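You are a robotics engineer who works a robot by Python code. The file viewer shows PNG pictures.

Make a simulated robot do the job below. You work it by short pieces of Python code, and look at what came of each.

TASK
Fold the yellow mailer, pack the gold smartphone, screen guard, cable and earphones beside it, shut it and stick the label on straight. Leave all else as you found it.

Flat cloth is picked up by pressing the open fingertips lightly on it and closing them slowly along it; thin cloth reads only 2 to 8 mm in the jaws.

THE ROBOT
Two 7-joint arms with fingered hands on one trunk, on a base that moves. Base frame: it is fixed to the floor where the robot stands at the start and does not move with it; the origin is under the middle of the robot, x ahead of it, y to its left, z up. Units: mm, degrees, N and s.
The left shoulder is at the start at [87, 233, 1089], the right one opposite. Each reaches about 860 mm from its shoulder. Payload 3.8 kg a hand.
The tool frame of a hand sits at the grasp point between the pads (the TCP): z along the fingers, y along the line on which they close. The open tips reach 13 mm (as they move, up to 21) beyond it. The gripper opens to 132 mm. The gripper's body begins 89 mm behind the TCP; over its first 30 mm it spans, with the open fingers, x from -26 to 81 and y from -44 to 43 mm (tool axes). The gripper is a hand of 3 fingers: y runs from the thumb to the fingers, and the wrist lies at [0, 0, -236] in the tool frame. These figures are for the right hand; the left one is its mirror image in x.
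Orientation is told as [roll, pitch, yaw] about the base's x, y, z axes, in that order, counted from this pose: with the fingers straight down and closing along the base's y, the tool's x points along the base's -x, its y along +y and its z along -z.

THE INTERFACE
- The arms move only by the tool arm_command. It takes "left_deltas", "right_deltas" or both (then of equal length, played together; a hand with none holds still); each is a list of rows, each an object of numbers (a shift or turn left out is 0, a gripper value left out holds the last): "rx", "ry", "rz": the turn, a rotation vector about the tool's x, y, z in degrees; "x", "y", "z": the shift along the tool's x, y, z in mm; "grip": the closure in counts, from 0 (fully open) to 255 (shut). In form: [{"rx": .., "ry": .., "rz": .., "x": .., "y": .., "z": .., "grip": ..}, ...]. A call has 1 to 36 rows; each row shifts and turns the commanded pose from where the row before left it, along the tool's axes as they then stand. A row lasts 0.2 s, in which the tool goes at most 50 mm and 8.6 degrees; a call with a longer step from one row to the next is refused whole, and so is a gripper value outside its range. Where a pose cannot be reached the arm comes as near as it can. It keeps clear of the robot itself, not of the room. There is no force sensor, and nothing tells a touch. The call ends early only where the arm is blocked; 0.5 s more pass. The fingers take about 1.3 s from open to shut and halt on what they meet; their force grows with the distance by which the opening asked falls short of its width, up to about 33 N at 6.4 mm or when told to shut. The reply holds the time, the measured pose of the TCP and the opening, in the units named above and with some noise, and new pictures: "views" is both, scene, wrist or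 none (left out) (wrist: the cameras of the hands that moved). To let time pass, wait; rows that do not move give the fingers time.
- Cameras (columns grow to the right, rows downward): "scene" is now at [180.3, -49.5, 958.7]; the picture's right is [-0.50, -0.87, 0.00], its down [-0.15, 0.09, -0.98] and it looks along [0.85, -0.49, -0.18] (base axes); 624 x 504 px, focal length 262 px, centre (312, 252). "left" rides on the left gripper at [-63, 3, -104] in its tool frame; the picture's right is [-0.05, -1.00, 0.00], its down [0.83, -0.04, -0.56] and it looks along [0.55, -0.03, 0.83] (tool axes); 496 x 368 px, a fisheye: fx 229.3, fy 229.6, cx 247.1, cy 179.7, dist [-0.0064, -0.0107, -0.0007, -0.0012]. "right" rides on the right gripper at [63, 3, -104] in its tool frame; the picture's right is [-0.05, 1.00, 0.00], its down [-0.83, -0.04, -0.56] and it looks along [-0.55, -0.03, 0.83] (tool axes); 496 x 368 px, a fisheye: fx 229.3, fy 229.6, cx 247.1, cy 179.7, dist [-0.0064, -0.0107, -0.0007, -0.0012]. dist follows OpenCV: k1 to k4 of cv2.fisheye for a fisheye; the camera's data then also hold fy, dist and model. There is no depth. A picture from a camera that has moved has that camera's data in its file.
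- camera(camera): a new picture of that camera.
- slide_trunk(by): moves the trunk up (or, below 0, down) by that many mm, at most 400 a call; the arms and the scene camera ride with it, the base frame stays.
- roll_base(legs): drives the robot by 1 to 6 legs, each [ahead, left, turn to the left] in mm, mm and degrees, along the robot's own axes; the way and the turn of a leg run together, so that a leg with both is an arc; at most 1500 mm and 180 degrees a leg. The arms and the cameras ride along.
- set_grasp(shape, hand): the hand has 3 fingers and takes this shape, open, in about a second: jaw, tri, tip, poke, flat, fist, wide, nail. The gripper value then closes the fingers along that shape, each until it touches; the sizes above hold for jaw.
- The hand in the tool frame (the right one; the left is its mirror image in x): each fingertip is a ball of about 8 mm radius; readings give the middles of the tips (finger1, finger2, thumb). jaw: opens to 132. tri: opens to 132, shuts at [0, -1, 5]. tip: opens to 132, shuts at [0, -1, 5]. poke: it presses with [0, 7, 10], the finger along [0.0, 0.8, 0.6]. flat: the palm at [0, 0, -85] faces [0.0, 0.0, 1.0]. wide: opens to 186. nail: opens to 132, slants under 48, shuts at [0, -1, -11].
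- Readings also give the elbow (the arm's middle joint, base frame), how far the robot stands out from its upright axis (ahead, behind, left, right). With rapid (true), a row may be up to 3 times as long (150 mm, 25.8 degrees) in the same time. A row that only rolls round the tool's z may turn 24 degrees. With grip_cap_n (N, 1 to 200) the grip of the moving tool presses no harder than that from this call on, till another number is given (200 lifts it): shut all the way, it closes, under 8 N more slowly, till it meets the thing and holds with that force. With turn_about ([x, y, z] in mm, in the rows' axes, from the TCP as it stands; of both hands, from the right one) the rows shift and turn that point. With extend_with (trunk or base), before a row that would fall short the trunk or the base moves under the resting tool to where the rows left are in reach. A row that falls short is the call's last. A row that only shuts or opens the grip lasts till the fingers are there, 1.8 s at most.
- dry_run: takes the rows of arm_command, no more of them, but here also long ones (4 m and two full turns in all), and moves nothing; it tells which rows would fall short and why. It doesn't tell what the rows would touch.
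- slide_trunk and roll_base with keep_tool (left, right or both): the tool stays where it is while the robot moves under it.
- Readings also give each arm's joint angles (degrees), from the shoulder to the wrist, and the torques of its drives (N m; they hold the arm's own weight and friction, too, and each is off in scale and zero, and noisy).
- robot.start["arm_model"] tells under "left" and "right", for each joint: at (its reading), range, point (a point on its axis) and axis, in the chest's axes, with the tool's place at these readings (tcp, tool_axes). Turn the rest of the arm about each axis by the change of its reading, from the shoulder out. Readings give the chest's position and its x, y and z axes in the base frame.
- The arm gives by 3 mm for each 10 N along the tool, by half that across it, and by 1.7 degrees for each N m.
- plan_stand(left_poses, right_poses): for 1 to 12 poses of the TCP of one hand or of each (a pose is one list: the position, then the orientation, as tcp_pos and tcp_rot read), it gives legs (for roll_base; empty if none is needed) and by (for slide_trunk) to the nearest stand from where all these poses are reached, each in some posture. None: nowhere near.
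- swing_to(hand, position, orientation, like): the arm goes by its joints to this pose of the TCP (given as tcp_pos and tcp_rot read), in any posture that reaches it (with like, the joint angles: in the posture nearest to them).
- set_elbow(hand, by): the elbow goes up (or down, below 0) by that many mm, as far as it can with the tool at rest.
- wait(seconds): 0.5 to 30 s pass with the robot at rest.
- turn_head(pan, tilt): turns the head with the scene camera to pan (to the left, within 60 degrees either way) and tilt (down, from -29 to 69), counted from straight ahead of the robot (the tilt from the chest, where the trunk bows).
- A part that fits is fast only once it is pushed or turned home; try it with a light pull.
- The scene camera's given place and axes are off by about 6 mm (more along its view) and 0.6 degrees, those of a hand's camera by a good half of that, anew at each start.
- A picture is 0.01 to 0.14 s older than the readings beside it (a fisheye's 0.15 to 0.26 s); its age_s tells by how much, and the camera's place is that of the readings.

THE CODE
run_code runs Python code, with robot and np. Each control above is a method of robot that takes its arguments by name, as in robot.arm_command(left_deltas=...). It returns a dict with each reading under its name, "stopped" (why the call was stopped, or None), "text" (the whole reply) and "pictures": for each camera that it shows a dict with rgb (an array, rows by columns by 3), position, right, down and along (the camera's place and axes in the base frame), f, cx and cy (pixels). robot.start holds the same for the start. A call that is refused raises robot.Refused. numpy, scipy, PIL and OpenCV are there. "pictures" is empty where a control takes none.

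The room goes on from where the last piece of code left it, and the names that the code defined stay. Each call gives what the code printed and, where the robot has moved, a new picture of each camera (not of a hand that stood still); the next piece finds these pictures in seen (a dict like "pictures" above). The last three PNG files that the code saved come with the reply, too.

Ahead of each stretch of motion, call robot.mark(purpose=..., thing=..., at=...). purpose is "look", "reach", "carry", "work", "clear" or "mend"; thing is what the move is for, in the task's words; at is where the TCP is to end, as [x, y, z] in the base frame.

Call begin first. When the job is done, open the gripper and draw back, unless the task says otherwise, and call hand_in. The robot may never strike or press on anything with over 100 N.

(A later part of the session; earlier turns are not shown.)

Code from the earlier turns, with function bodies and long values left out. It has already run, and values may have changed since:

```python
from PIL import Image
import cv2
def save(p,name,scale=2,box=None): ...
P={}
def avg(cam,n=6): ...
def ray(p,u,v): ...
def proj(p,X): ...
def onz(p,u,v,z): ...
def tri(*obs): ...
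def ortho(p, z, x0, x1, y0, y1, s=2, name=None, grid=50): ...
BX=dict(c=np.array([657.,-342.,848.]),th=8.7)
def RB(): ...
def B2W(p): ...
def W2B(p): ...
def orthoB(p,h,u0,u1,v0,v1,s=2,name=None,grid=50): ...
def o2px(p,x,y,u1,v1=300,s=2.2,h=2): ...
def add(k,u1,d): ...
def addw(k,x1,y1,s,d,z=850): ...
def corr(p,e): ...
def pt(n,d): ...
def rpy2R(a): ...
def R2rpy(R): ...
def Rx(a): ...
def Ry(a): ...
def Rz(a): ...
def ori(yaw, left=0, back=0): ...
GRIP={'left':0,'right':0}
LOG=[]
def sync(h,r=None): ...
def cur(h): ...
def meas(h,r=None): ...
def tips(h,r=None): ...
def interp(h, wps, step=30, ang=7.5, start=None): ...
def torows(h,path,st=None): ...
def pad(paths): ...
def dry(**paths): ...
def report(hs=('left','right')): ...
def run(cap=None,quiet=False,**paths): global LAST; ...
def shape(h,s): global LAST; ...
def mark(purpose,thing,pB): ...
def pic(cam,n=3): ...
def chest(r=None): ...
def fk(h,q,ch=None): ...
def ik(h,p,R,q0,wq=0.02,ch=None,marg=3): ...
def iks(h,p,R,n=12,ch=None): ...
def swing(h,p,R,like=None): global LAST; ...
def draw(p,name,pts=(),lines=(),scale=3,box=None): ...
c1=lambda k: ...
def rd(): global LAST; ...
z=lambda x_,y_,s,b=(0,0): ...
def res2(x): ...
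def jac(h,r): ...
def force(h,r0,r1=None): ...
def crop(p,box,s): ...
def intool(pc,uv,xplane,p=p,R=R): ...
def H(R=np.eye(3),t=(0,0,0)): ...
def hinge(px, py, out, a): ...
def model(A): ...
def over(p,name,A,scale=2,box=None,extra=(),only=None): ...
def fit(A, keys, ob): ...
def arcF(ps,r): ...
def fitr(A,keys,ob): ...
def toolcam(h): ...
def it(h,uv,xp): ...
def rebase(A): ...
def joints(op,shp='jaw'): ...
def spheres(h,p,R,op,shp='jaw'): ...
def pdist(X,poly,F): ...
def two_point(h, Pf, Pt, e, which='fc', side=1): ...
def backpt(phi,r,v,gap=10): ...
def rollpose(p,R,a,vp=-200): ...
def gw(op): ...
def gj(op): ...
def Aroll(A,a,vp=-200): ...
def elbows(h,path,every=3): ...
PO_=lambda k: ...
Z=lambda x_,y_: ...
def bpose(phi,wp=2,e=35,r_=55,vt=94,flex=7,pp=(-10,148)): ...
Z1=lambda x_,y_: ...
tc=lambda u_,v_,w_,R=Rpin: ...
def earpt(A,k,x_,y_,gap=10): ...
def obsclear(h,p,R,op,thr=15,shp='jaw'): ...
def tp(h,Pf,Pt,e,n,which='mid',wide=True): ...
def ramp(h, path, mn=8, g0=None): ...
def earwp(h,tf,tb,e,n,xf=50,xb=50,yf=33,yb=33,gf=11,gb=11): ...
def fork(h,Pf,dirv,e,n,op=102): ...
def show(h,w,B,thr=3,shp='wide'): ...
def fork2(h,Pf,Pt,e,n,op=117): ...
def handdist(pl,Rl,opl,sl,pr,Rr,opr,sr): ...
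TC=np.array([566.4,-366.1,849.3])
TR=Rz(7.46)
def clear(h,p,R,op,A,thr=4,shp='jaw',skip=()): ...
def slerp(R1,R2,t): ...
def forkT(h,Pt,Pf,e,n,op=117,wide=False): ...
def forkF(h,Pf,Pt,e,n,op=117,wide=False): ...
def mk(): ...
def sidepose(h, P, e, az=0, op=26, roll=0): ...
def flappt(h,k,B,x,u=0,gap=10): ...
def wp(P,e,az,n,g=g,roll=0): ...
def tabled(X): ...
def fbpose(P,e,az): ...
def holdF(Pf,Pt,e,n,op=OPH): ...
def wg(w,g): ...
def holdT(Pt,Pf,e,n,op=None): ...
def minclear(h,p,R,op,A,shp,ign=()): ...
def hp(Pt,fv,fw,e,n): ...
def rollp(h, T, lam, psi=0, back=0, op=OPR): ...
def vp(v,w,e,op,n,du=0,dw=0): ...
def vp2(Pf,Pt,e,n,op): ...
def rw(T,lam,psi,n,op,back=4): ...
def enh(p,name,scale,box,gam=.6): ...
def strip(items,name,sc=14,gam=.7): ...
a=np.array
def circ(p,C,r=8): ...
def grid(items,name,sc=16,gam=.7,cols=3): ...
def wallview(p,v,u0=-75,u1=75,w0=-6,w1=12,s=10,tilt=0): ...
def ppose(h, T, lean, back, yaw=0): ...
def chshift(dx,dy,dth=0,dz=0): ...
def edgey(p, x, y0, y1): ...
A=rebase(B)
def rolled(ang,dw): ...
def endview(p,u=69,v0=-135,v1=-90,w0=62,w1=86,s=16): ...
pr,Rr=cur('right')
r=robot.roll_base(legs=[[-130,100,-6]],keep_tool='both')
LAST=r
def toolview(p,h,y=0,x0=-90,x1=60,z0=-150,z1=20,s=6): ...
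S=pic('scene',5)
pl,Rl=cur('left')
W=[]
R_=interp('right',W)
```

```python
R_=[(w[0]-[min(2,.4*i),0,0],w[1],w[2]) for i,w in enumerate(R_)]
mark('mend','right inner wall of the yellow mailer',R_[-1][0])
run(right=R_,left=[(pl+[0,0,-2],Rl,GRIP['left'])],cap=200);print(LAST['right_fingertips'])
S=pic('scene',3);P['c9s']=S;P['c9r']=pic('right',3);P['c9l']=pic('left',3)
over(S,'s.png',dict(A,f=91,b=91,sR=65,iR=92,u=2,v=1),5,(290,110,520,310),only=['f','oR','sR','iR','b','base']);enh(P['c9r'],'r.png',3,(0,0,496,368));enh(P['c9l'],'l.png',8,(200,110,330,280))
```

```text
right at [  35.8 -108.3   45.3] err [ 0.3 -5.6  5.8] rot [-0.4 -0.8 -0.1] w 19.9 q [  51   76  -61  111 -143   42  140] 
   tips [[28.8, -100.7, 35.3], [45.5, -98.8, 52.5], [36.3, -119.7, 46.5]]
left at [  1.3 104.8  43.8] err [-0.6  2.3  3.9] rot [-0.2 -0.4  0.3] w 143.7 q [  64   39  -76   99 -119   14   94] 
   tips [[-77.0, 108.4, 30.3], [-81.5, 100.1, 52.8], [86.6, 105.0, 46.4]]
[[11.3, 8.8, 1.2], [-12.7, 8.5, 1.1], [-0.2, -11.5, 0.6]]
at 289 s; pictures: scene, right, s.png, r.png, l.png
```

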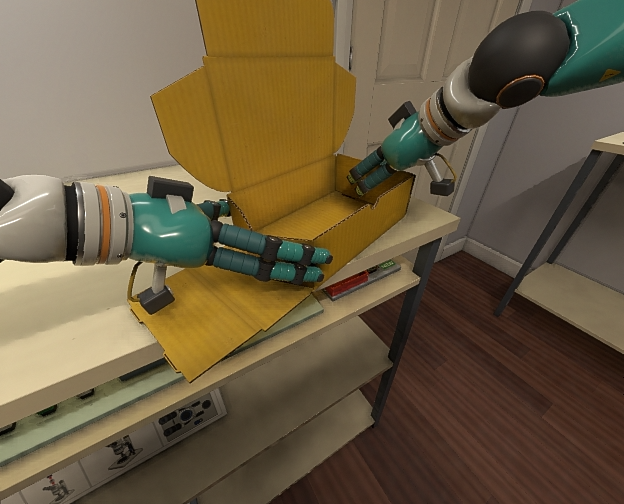

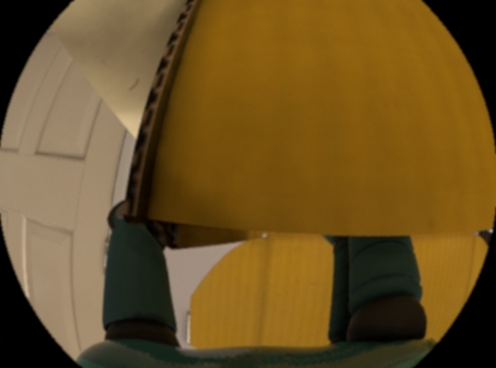

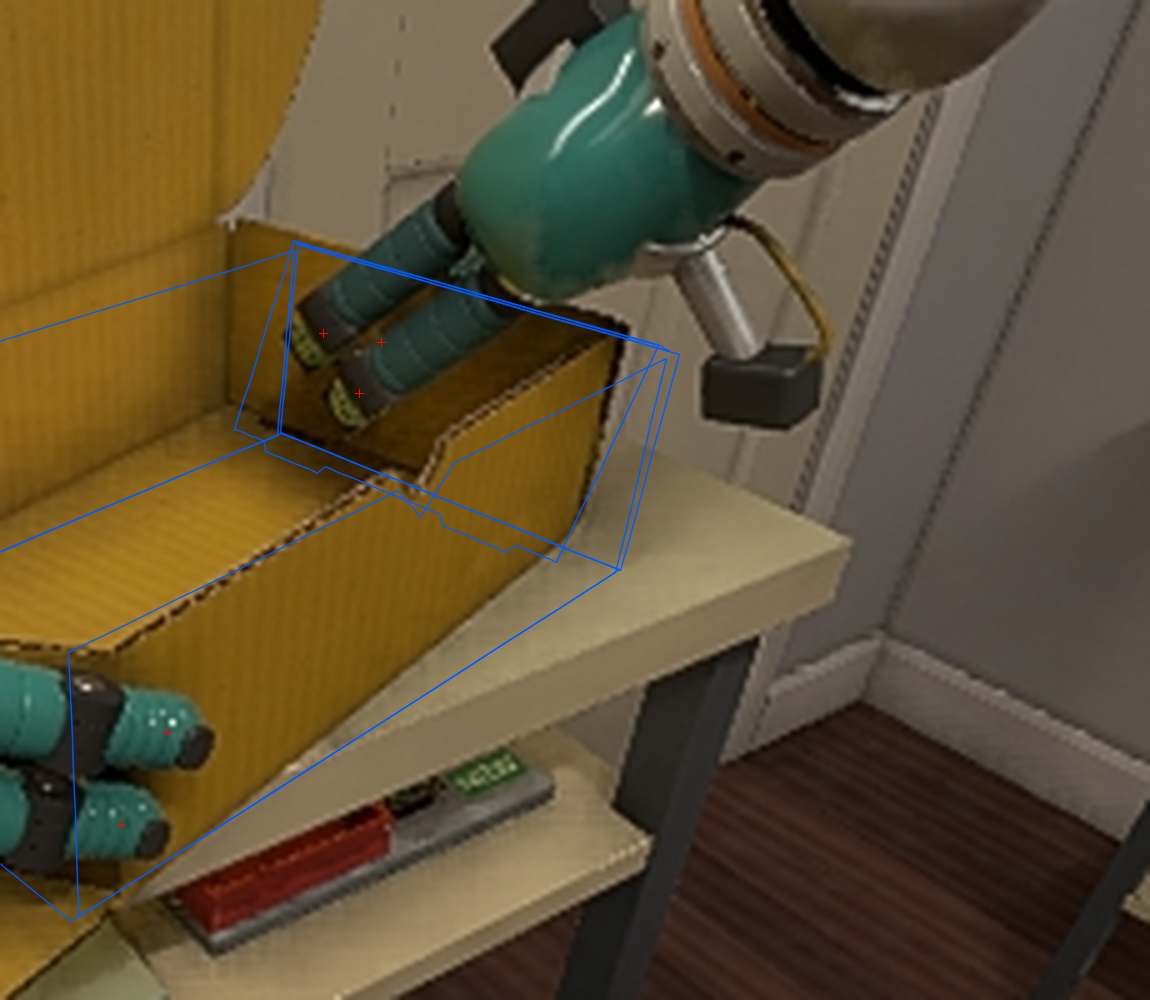

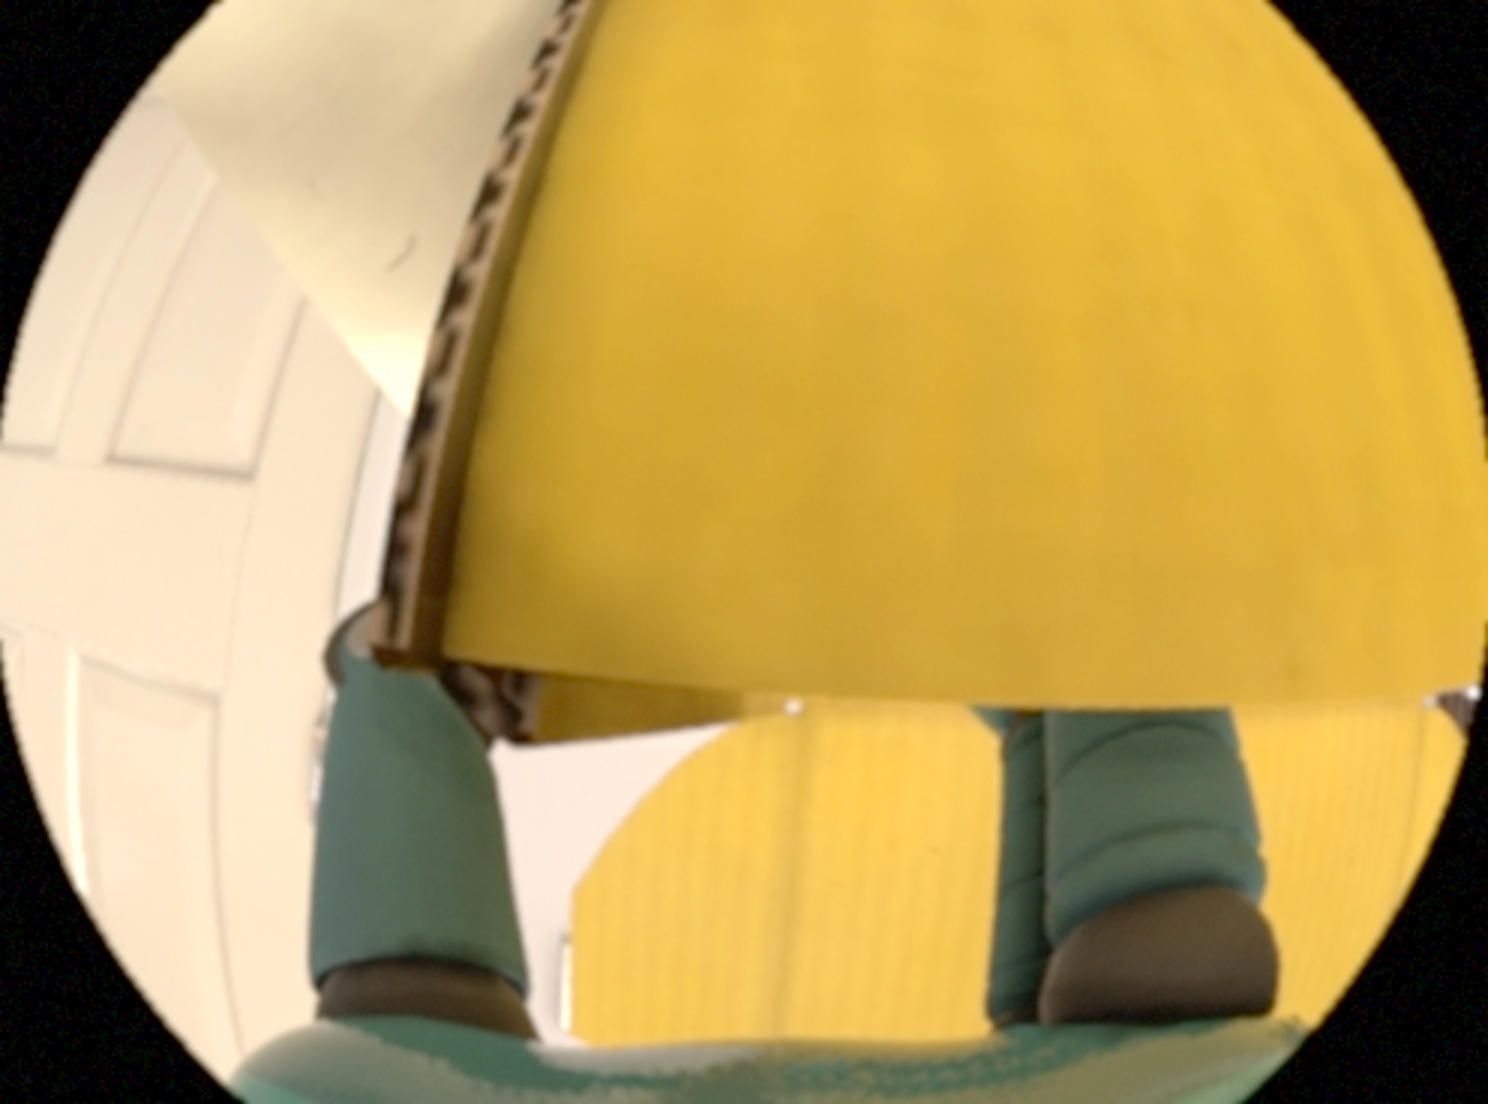

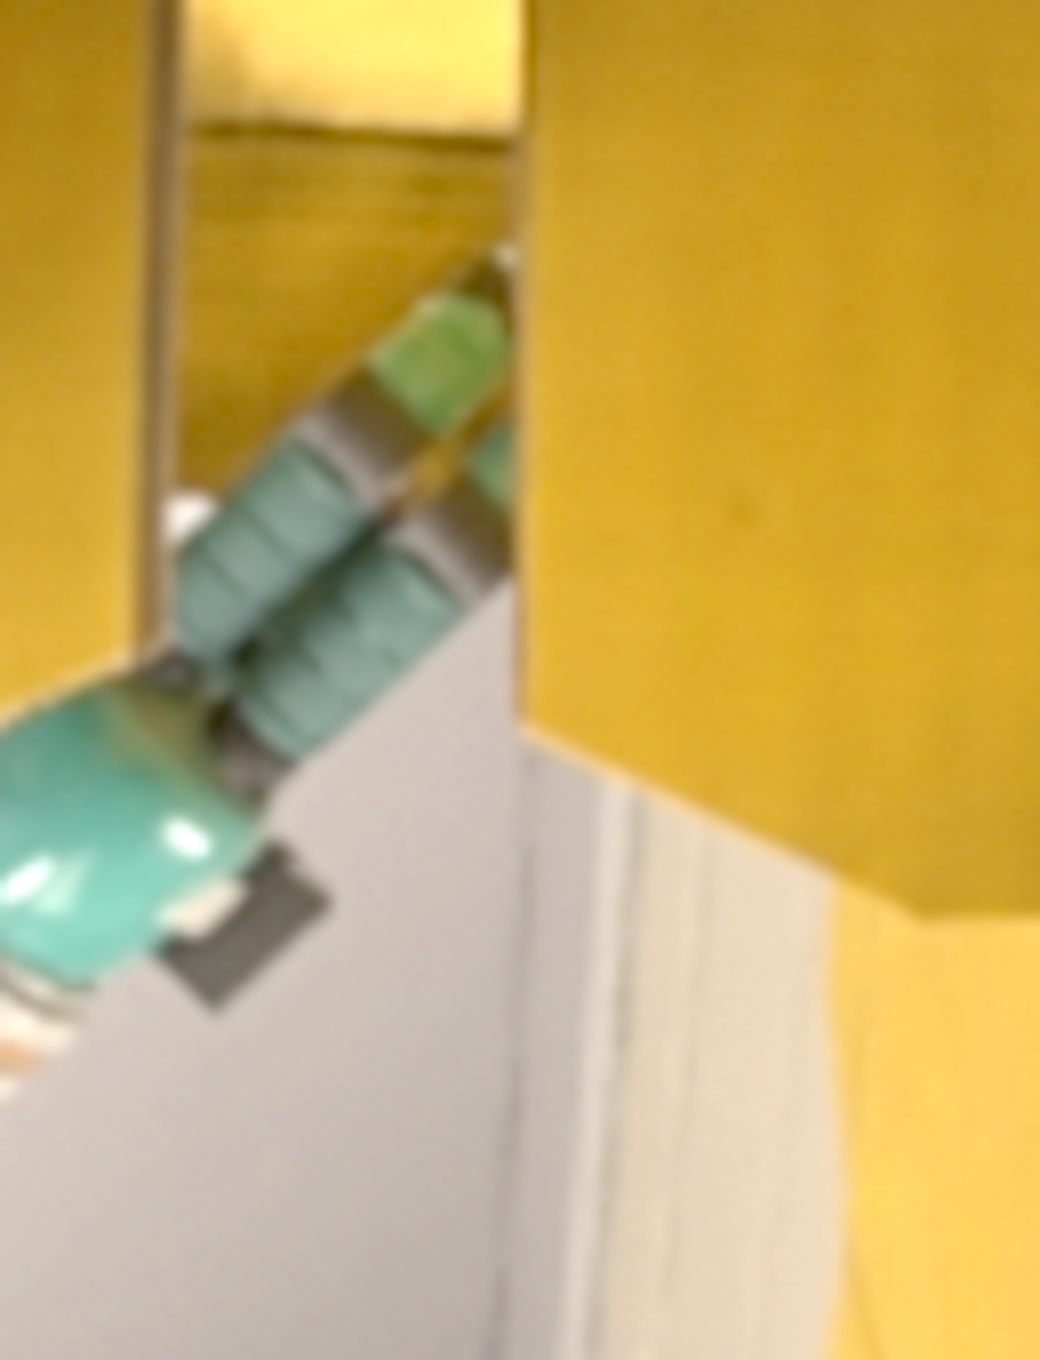

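```python
pr,Rr=cur('right')
run(right=[(pr+[0,0,-2],Rr,gj(34)),(pr+[0,0,-3],Rr,gj(34)),(pr+[0,0,-3],Rr,gj(34))],cap=200);report(['left']);print(LAST['right_fingertips'])
S=pic('scene',3);P['d0s']=S;P['d0r']=pic('right',3)
save(S,'s.png',2);enh(P['d0r'],'r.png',3,(0,0,496,368))
```

```text
right at [  34.8 -104.7   40.8] err [-0.7 -2.   4.3] rot [-0.1 -0.7 -0. ] w 32.0 q [  52   76  -63  111 -144   42  141] 
   tips [[28.8, -82.1, 26.5], [46.0, -84.9, 44.4], [38.2, -129.0, 41.0]]
left at [  2.7 103.2  43.7] err [0.9 0.7 3.8] rot [-0.3 -0.3  0.1] w 142.5 q [  64   38  -76   99 -119   13   94] 
   tips [[-72.6, 106.8, 29.6], [-80.0, 98.7, 52.8], [86.0, 102.3, 45.7]]
[[12.4, 24.1, 3.7], [-12.1, 19.2, 3.8], [-0.4, -24.2, 4.5]]
at 291 s; pictures: scene, right, s.png, r.png
```

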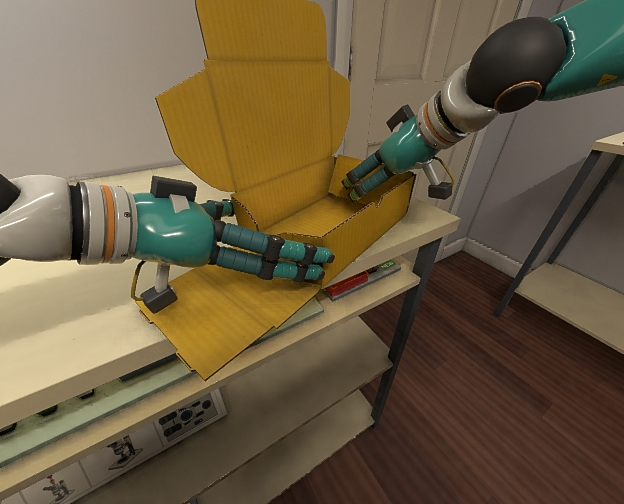

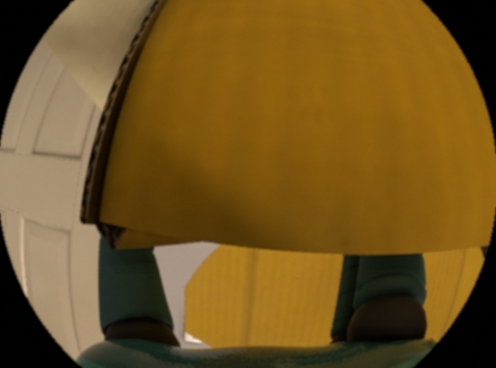

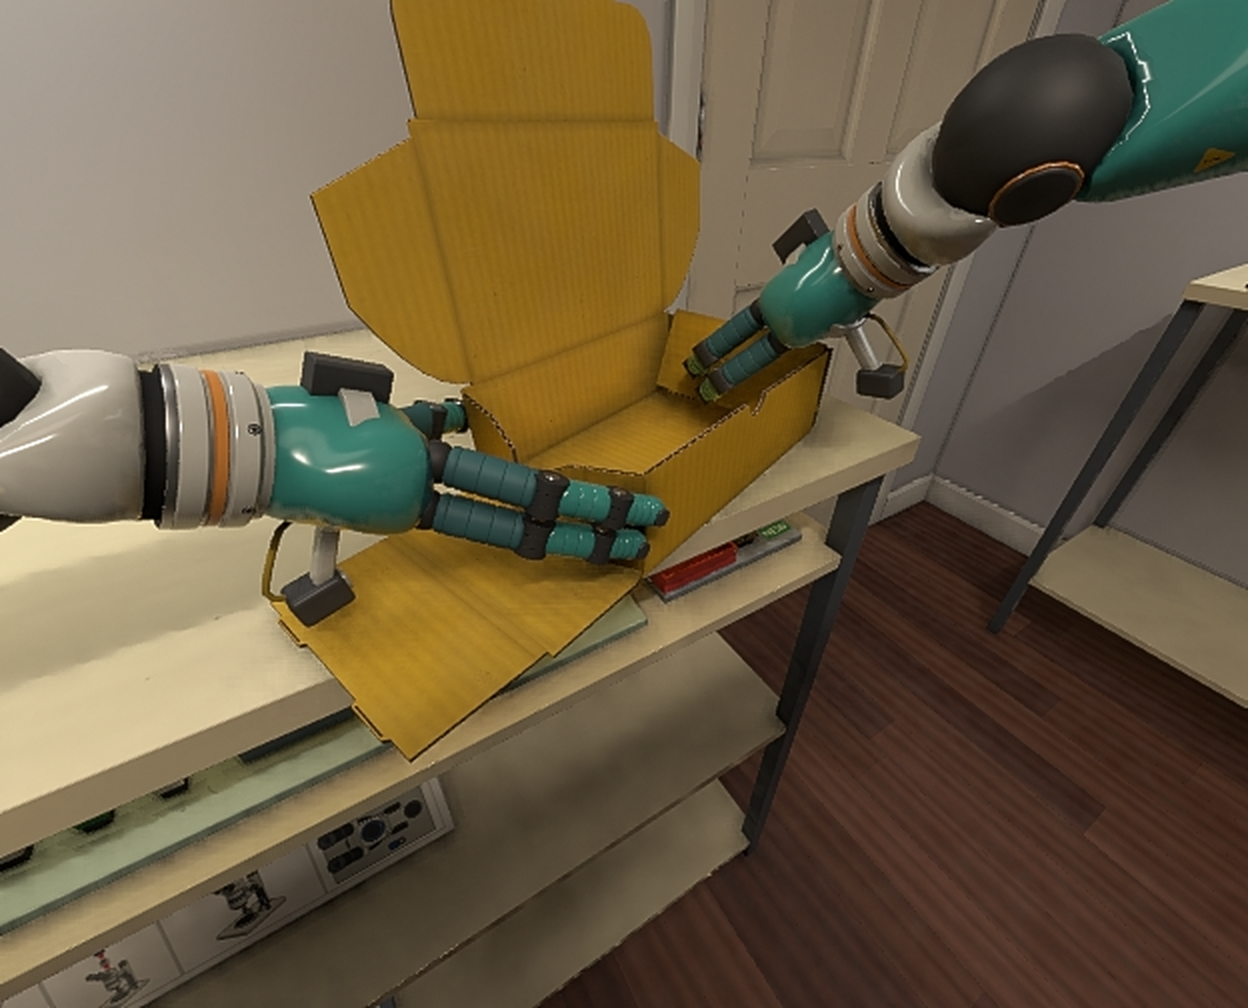

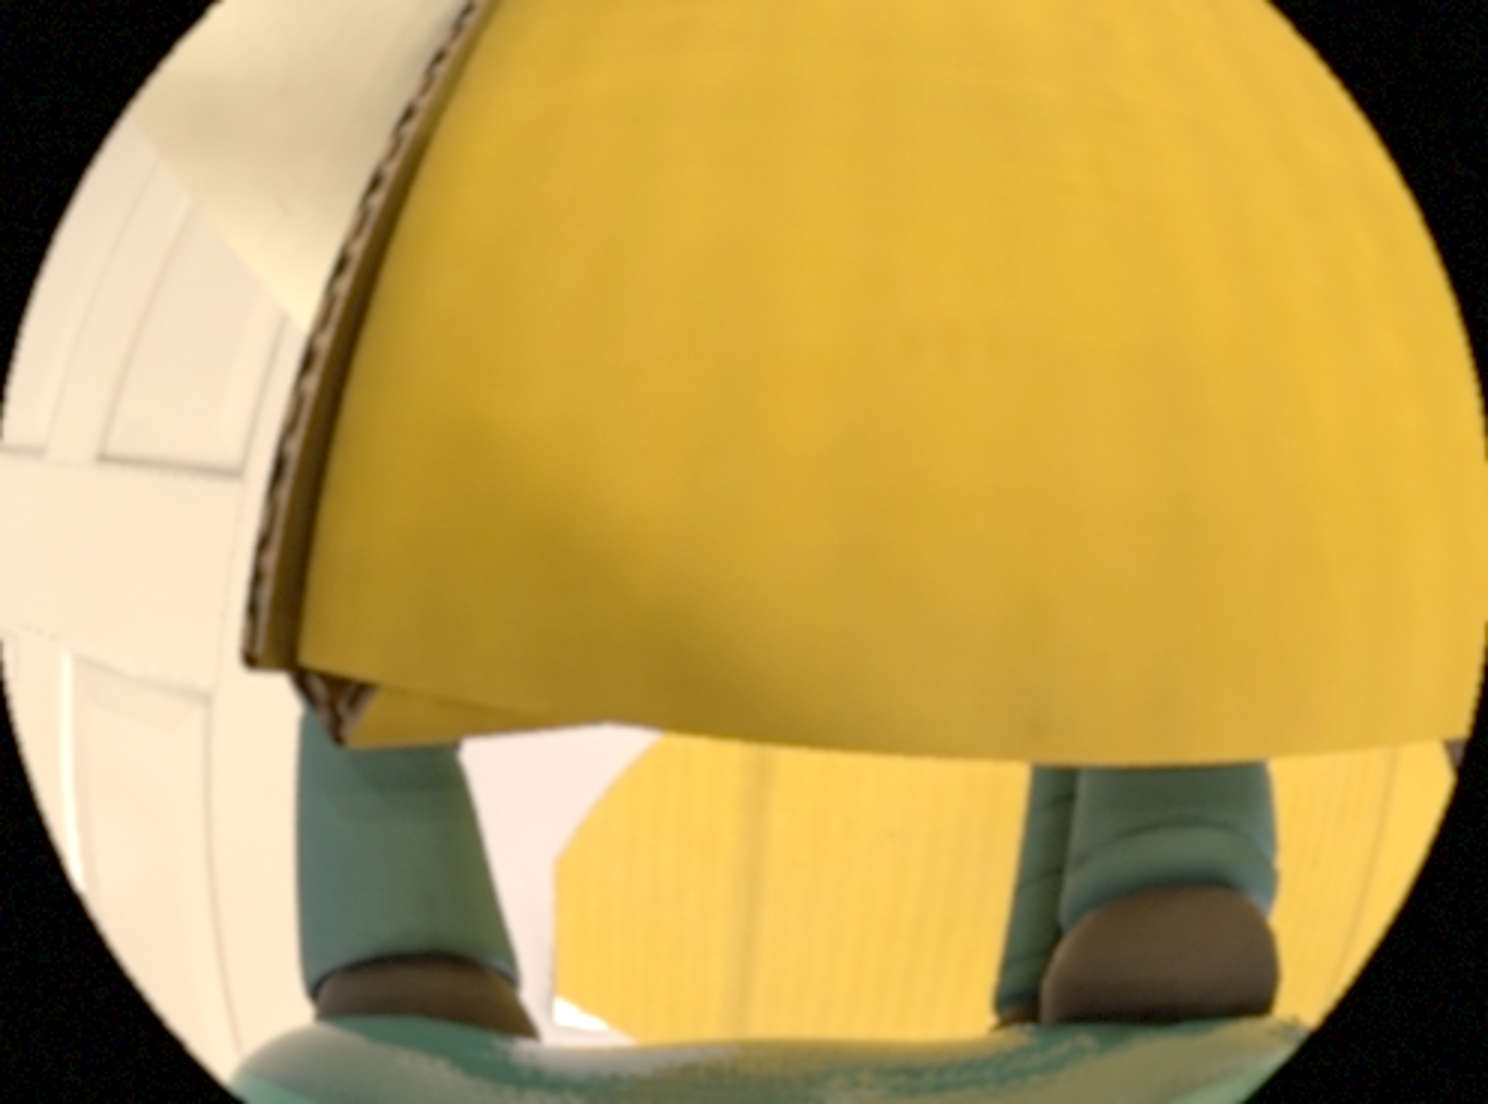

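```python
Rr_=P['d0r']
ob=[(S,'lid',(140,105.5),a([409,121])/2),(S,'lid',(140,-105.5),a([656,122])/2),(S,'b',(69.7,113.3),a([464,389])/2),(S,'oL',(70.5,72),a([557,654])/2),(S,'iL',(66.7,66.4),a([411,758])/2),(S,'iL',(66.7,-66.4),a([272,606])/2),(S,'f',(69.7,-113.3),a([648,473])/2),(S,'f',(69.7,113.3),a([828,351])/2),(S,'f',(59,0),a([756,414])/2),(S,'base',(-71.5,-115.5),a([812,432])/2),
(Rr_,'f',(69.7,113.3),a([300,665])/3),(Rr_,'iR',(0,68.5),a([607,722])/3),(Rr_,'iR',(0,-68.5),a([340,730])/3),(Rr_,'oR',(70.5,-72),a([262,665])/3)]
B=fit(dict(A,f=91,b=91,sR=55,iR=92,th=10,u=12),['u','v','th','w','roll','f','b','oR','sR'],ob)
over(S,'s.png',B,2);over(Rr_,'r.png',B,2,only=['f','oR','sR','iR','lid'])
print((B2W([B['u'],B['v'],0])-TC)@TR,BX['th']+B['th']-7.5)
```

```text
{'u': 12.1, 'v': -9.9, 'th': 7.8, 'w': -1.0, 'roll': 0.4, 'f': 87.6, 'b': 84.9, 'oR': 85.8, 'sR': 60.0} res [ 0.6  2.7 -0.3  2.9  0.4  1.2 -1.9 -1.1 -0.1  0.4  0.4 -1.1  2.1 -0.7  1.8  0.1  1.  -0.1 -1.  -0.8  0.4  1.  37.3 -9.4 -0.2  0.5 -0.1 -1. ]
[   1.1 -103.1    0. ] 19.080751158233706
at 291 s; pictures: s.png, r.png
```

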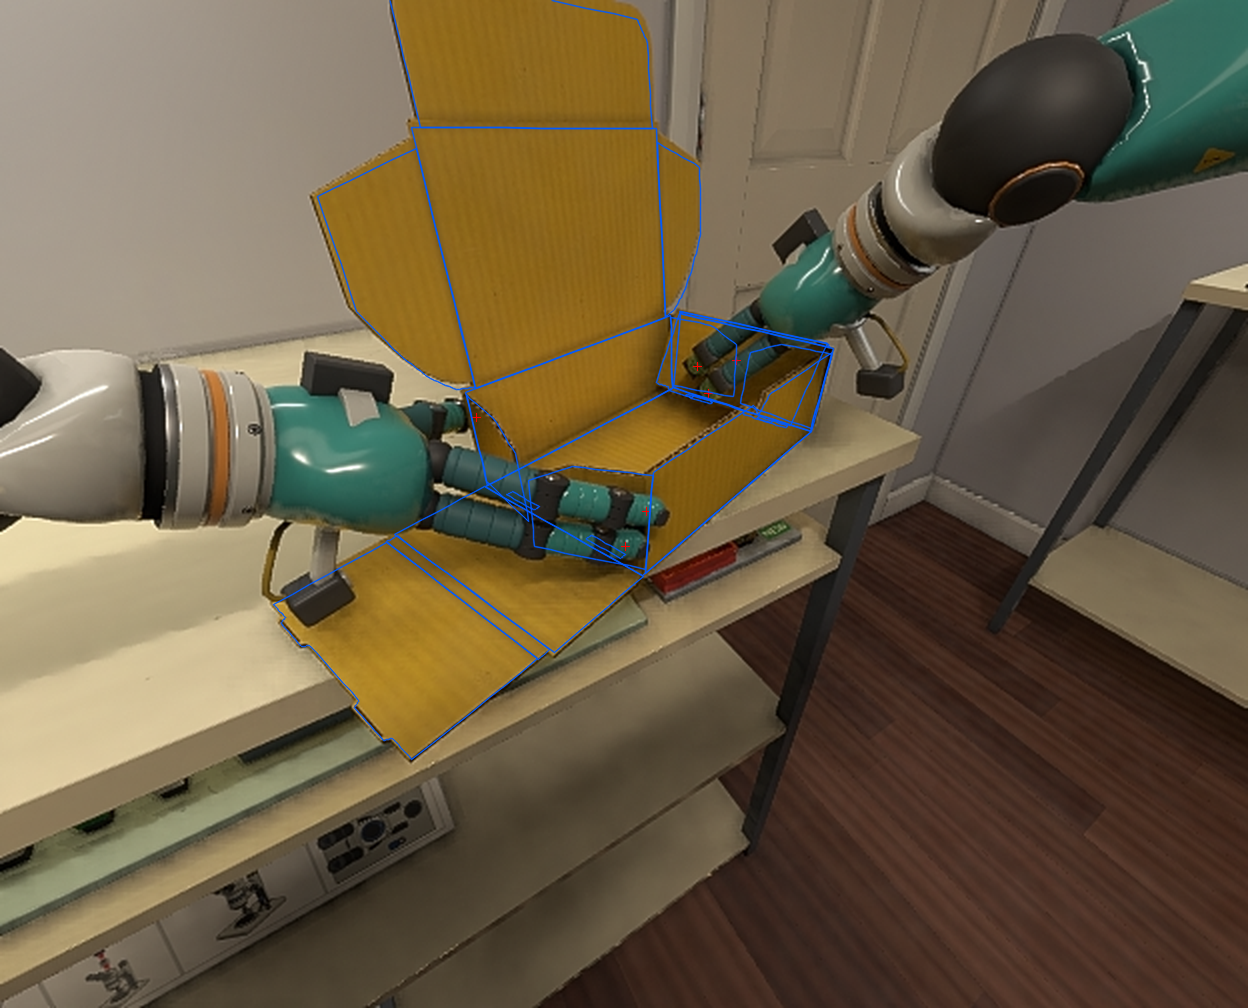

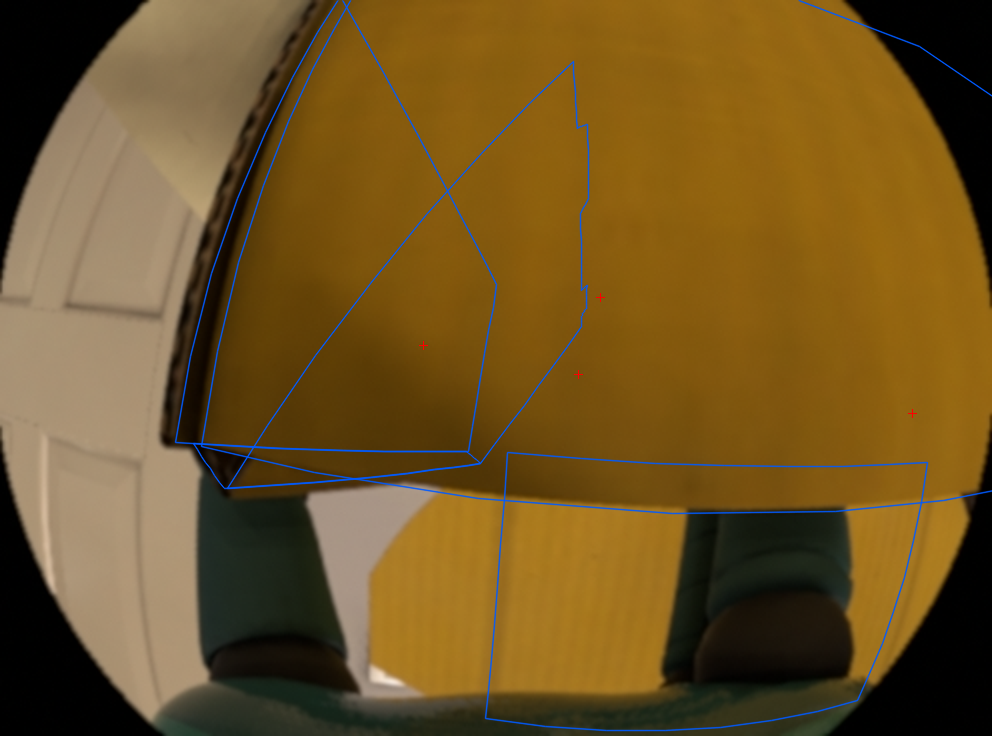

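```python
import inspect
ps=pic('scene',4);pl=pic('left',4);pr=pic('right',4)
save(ps,'s.png',2);save(pl,'l.png',2);save(pr,'r.png',2)
```

```text
at 291 s; pictures: s.png, l.png, r.png
```

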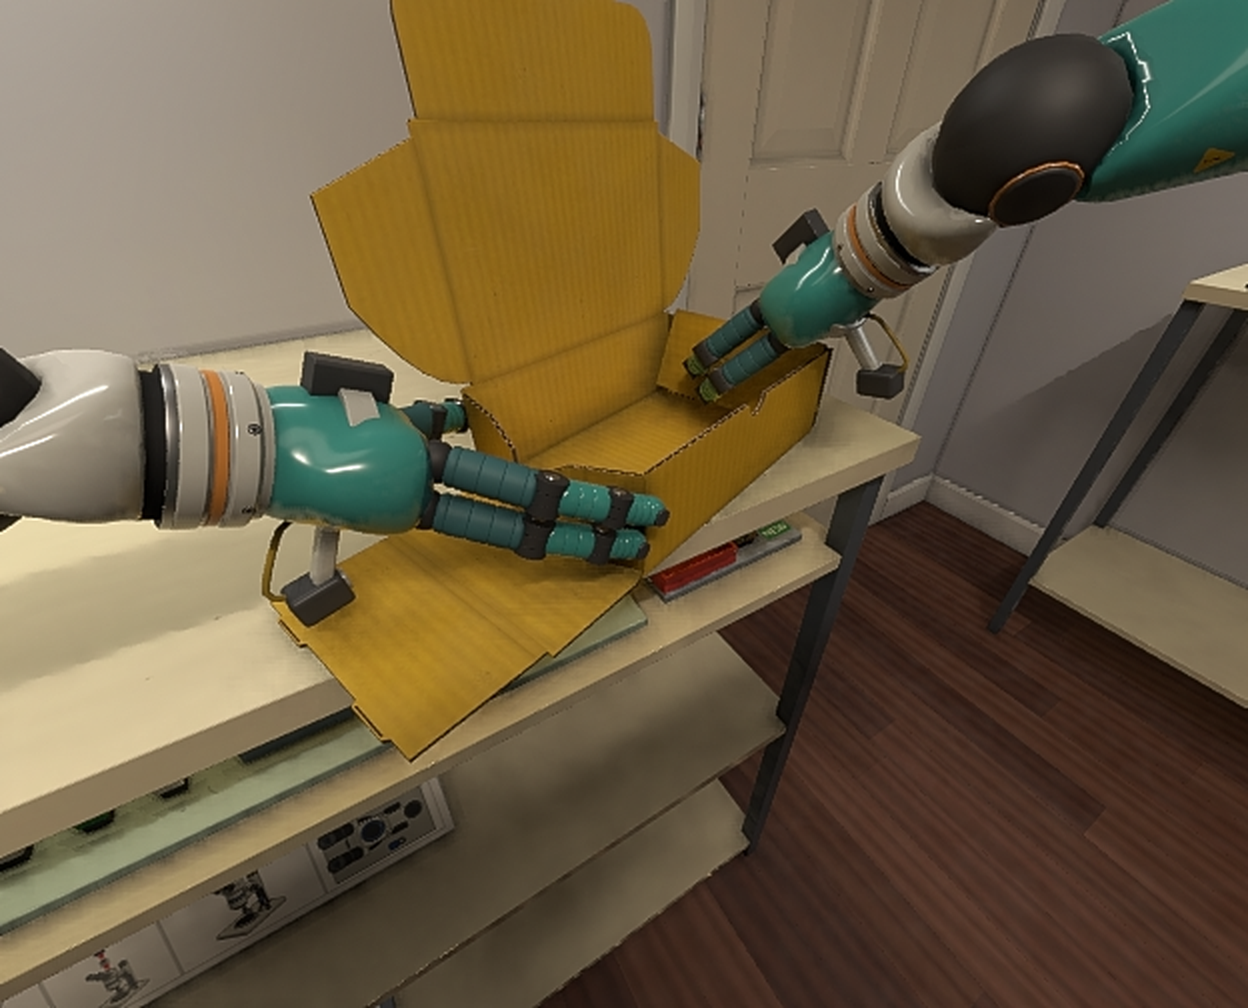

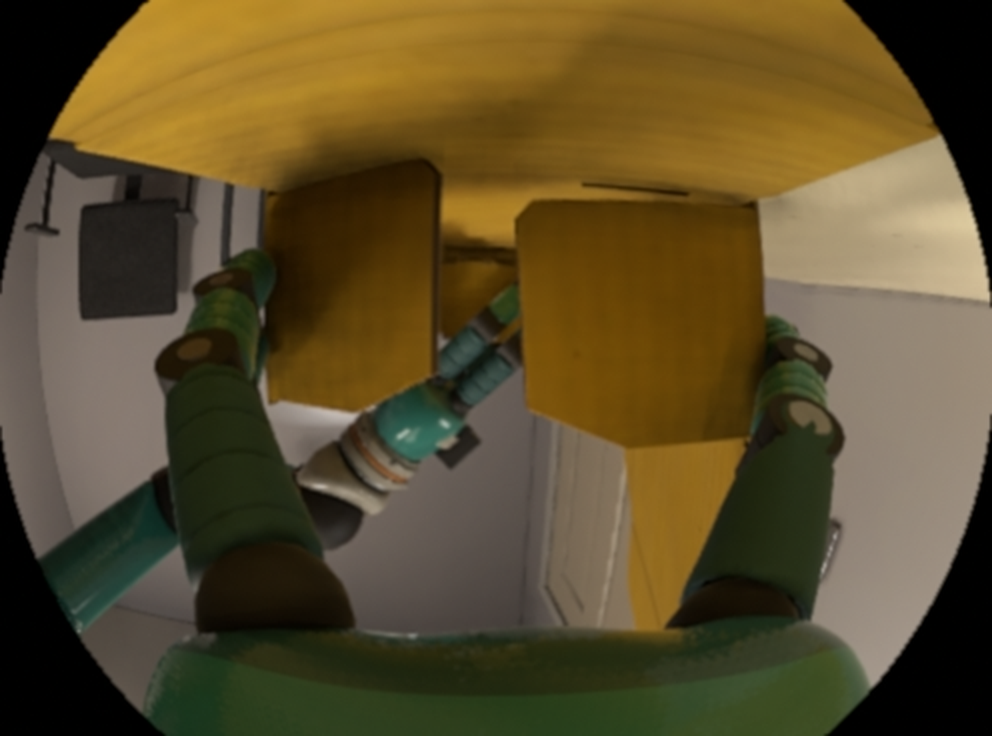

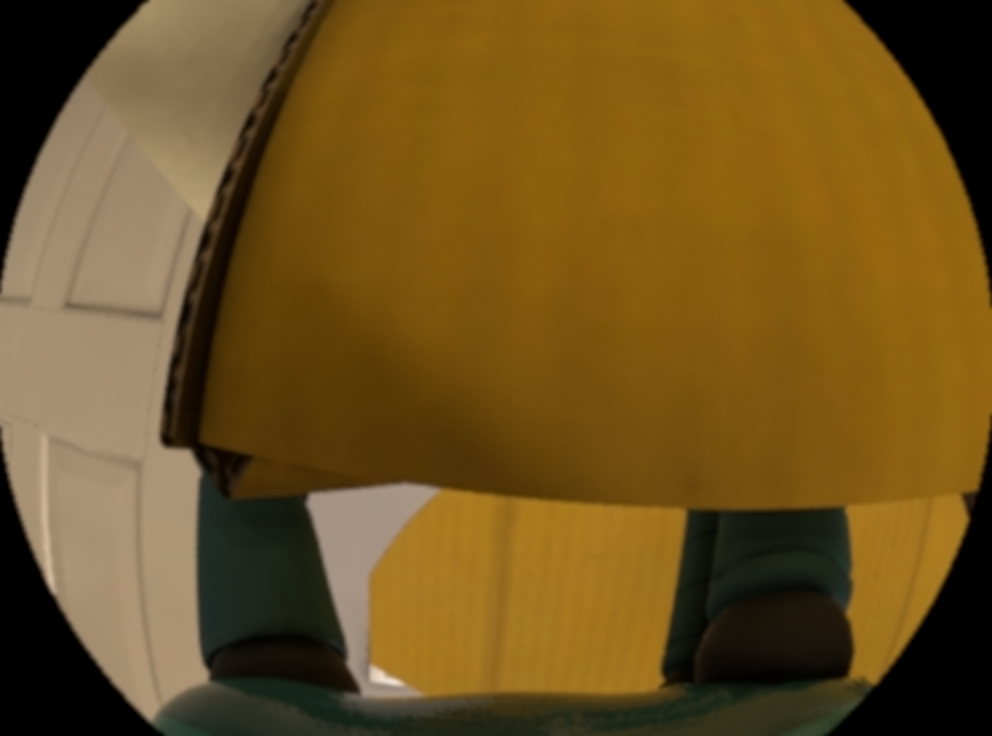

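```python
ps=pic('scene',8);pl=pic('left',6);pr=pic('right',6)
B2=dict(B,sR=60,iR=92)
over(ps,'s.png',B2,5,(190,130,470,340))
over(pl,'l.png',B2,3,(90,40,420,270))
over(pr,'r.png',B2,3,(0,0,330,330))
print(LAST['text'])
```

```text
t: 290.7
left_tcp_pos: [535.6, -364.2, 893.0]
left_tcp_rot: [-2.2, 65.2, 105.7]
left_width: 142.5
left_shape: wide
left_fingertips: [[-12.6, 75.6, 3.4], [12.0, 82.5, 1.1], [0.3, -83.3, -1.0]]
left_joint angles: [64.1, 38.3, -76.5, 98.7, -118.9, 13.4, 93.6]
left_joint torques: [15.46, 4.39, 7.39, 2.57, -0.17, -0.89, -0.07]
left_elbow: [355.5, 106.4, 1064.8]
right_tcp_pos: [632.9, -550.6, 890.1]
right_tcp_rot: [-10.1, -45.3, 25.9]
right_width: 32.0
right_shape: jaw
right_fingertips: [[12.4, 24.1, 3.7], [-12.1, 19.2, 3.8], [-0.4, -24.2, 4.5]]
right_joint angles: [51.5, 75.8, -62.8, 111.1, -144.0, 41.7, 140.7]
right_joint torques: [11.25, 7.38, 6.51, 1.74, 0.03, -0.58, 0.05]
right_elbow: [259.7, -778.5, 1141.4]
right joints allow a turn about the tool's z of: [110.0, -350.0]
trunk travel left (down, up): [-483.0, -2.0]
robot x, y, heading: [79.2, -262.3, 1.2]
stands out: [575.0, 280.0, 426.0, 591.0]
chest position: [57.1, -262.6, 1184.1]
chest axes: [[0.9936, 0.0226, -0.1103], [-0.0228, 0.9997, 0.0], [0.1103, 0.0025, 0.9939]]
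head pan, tilt: [-25.1, 36.1]
at 291 s; pictures: s.png, l.png, r.png
```

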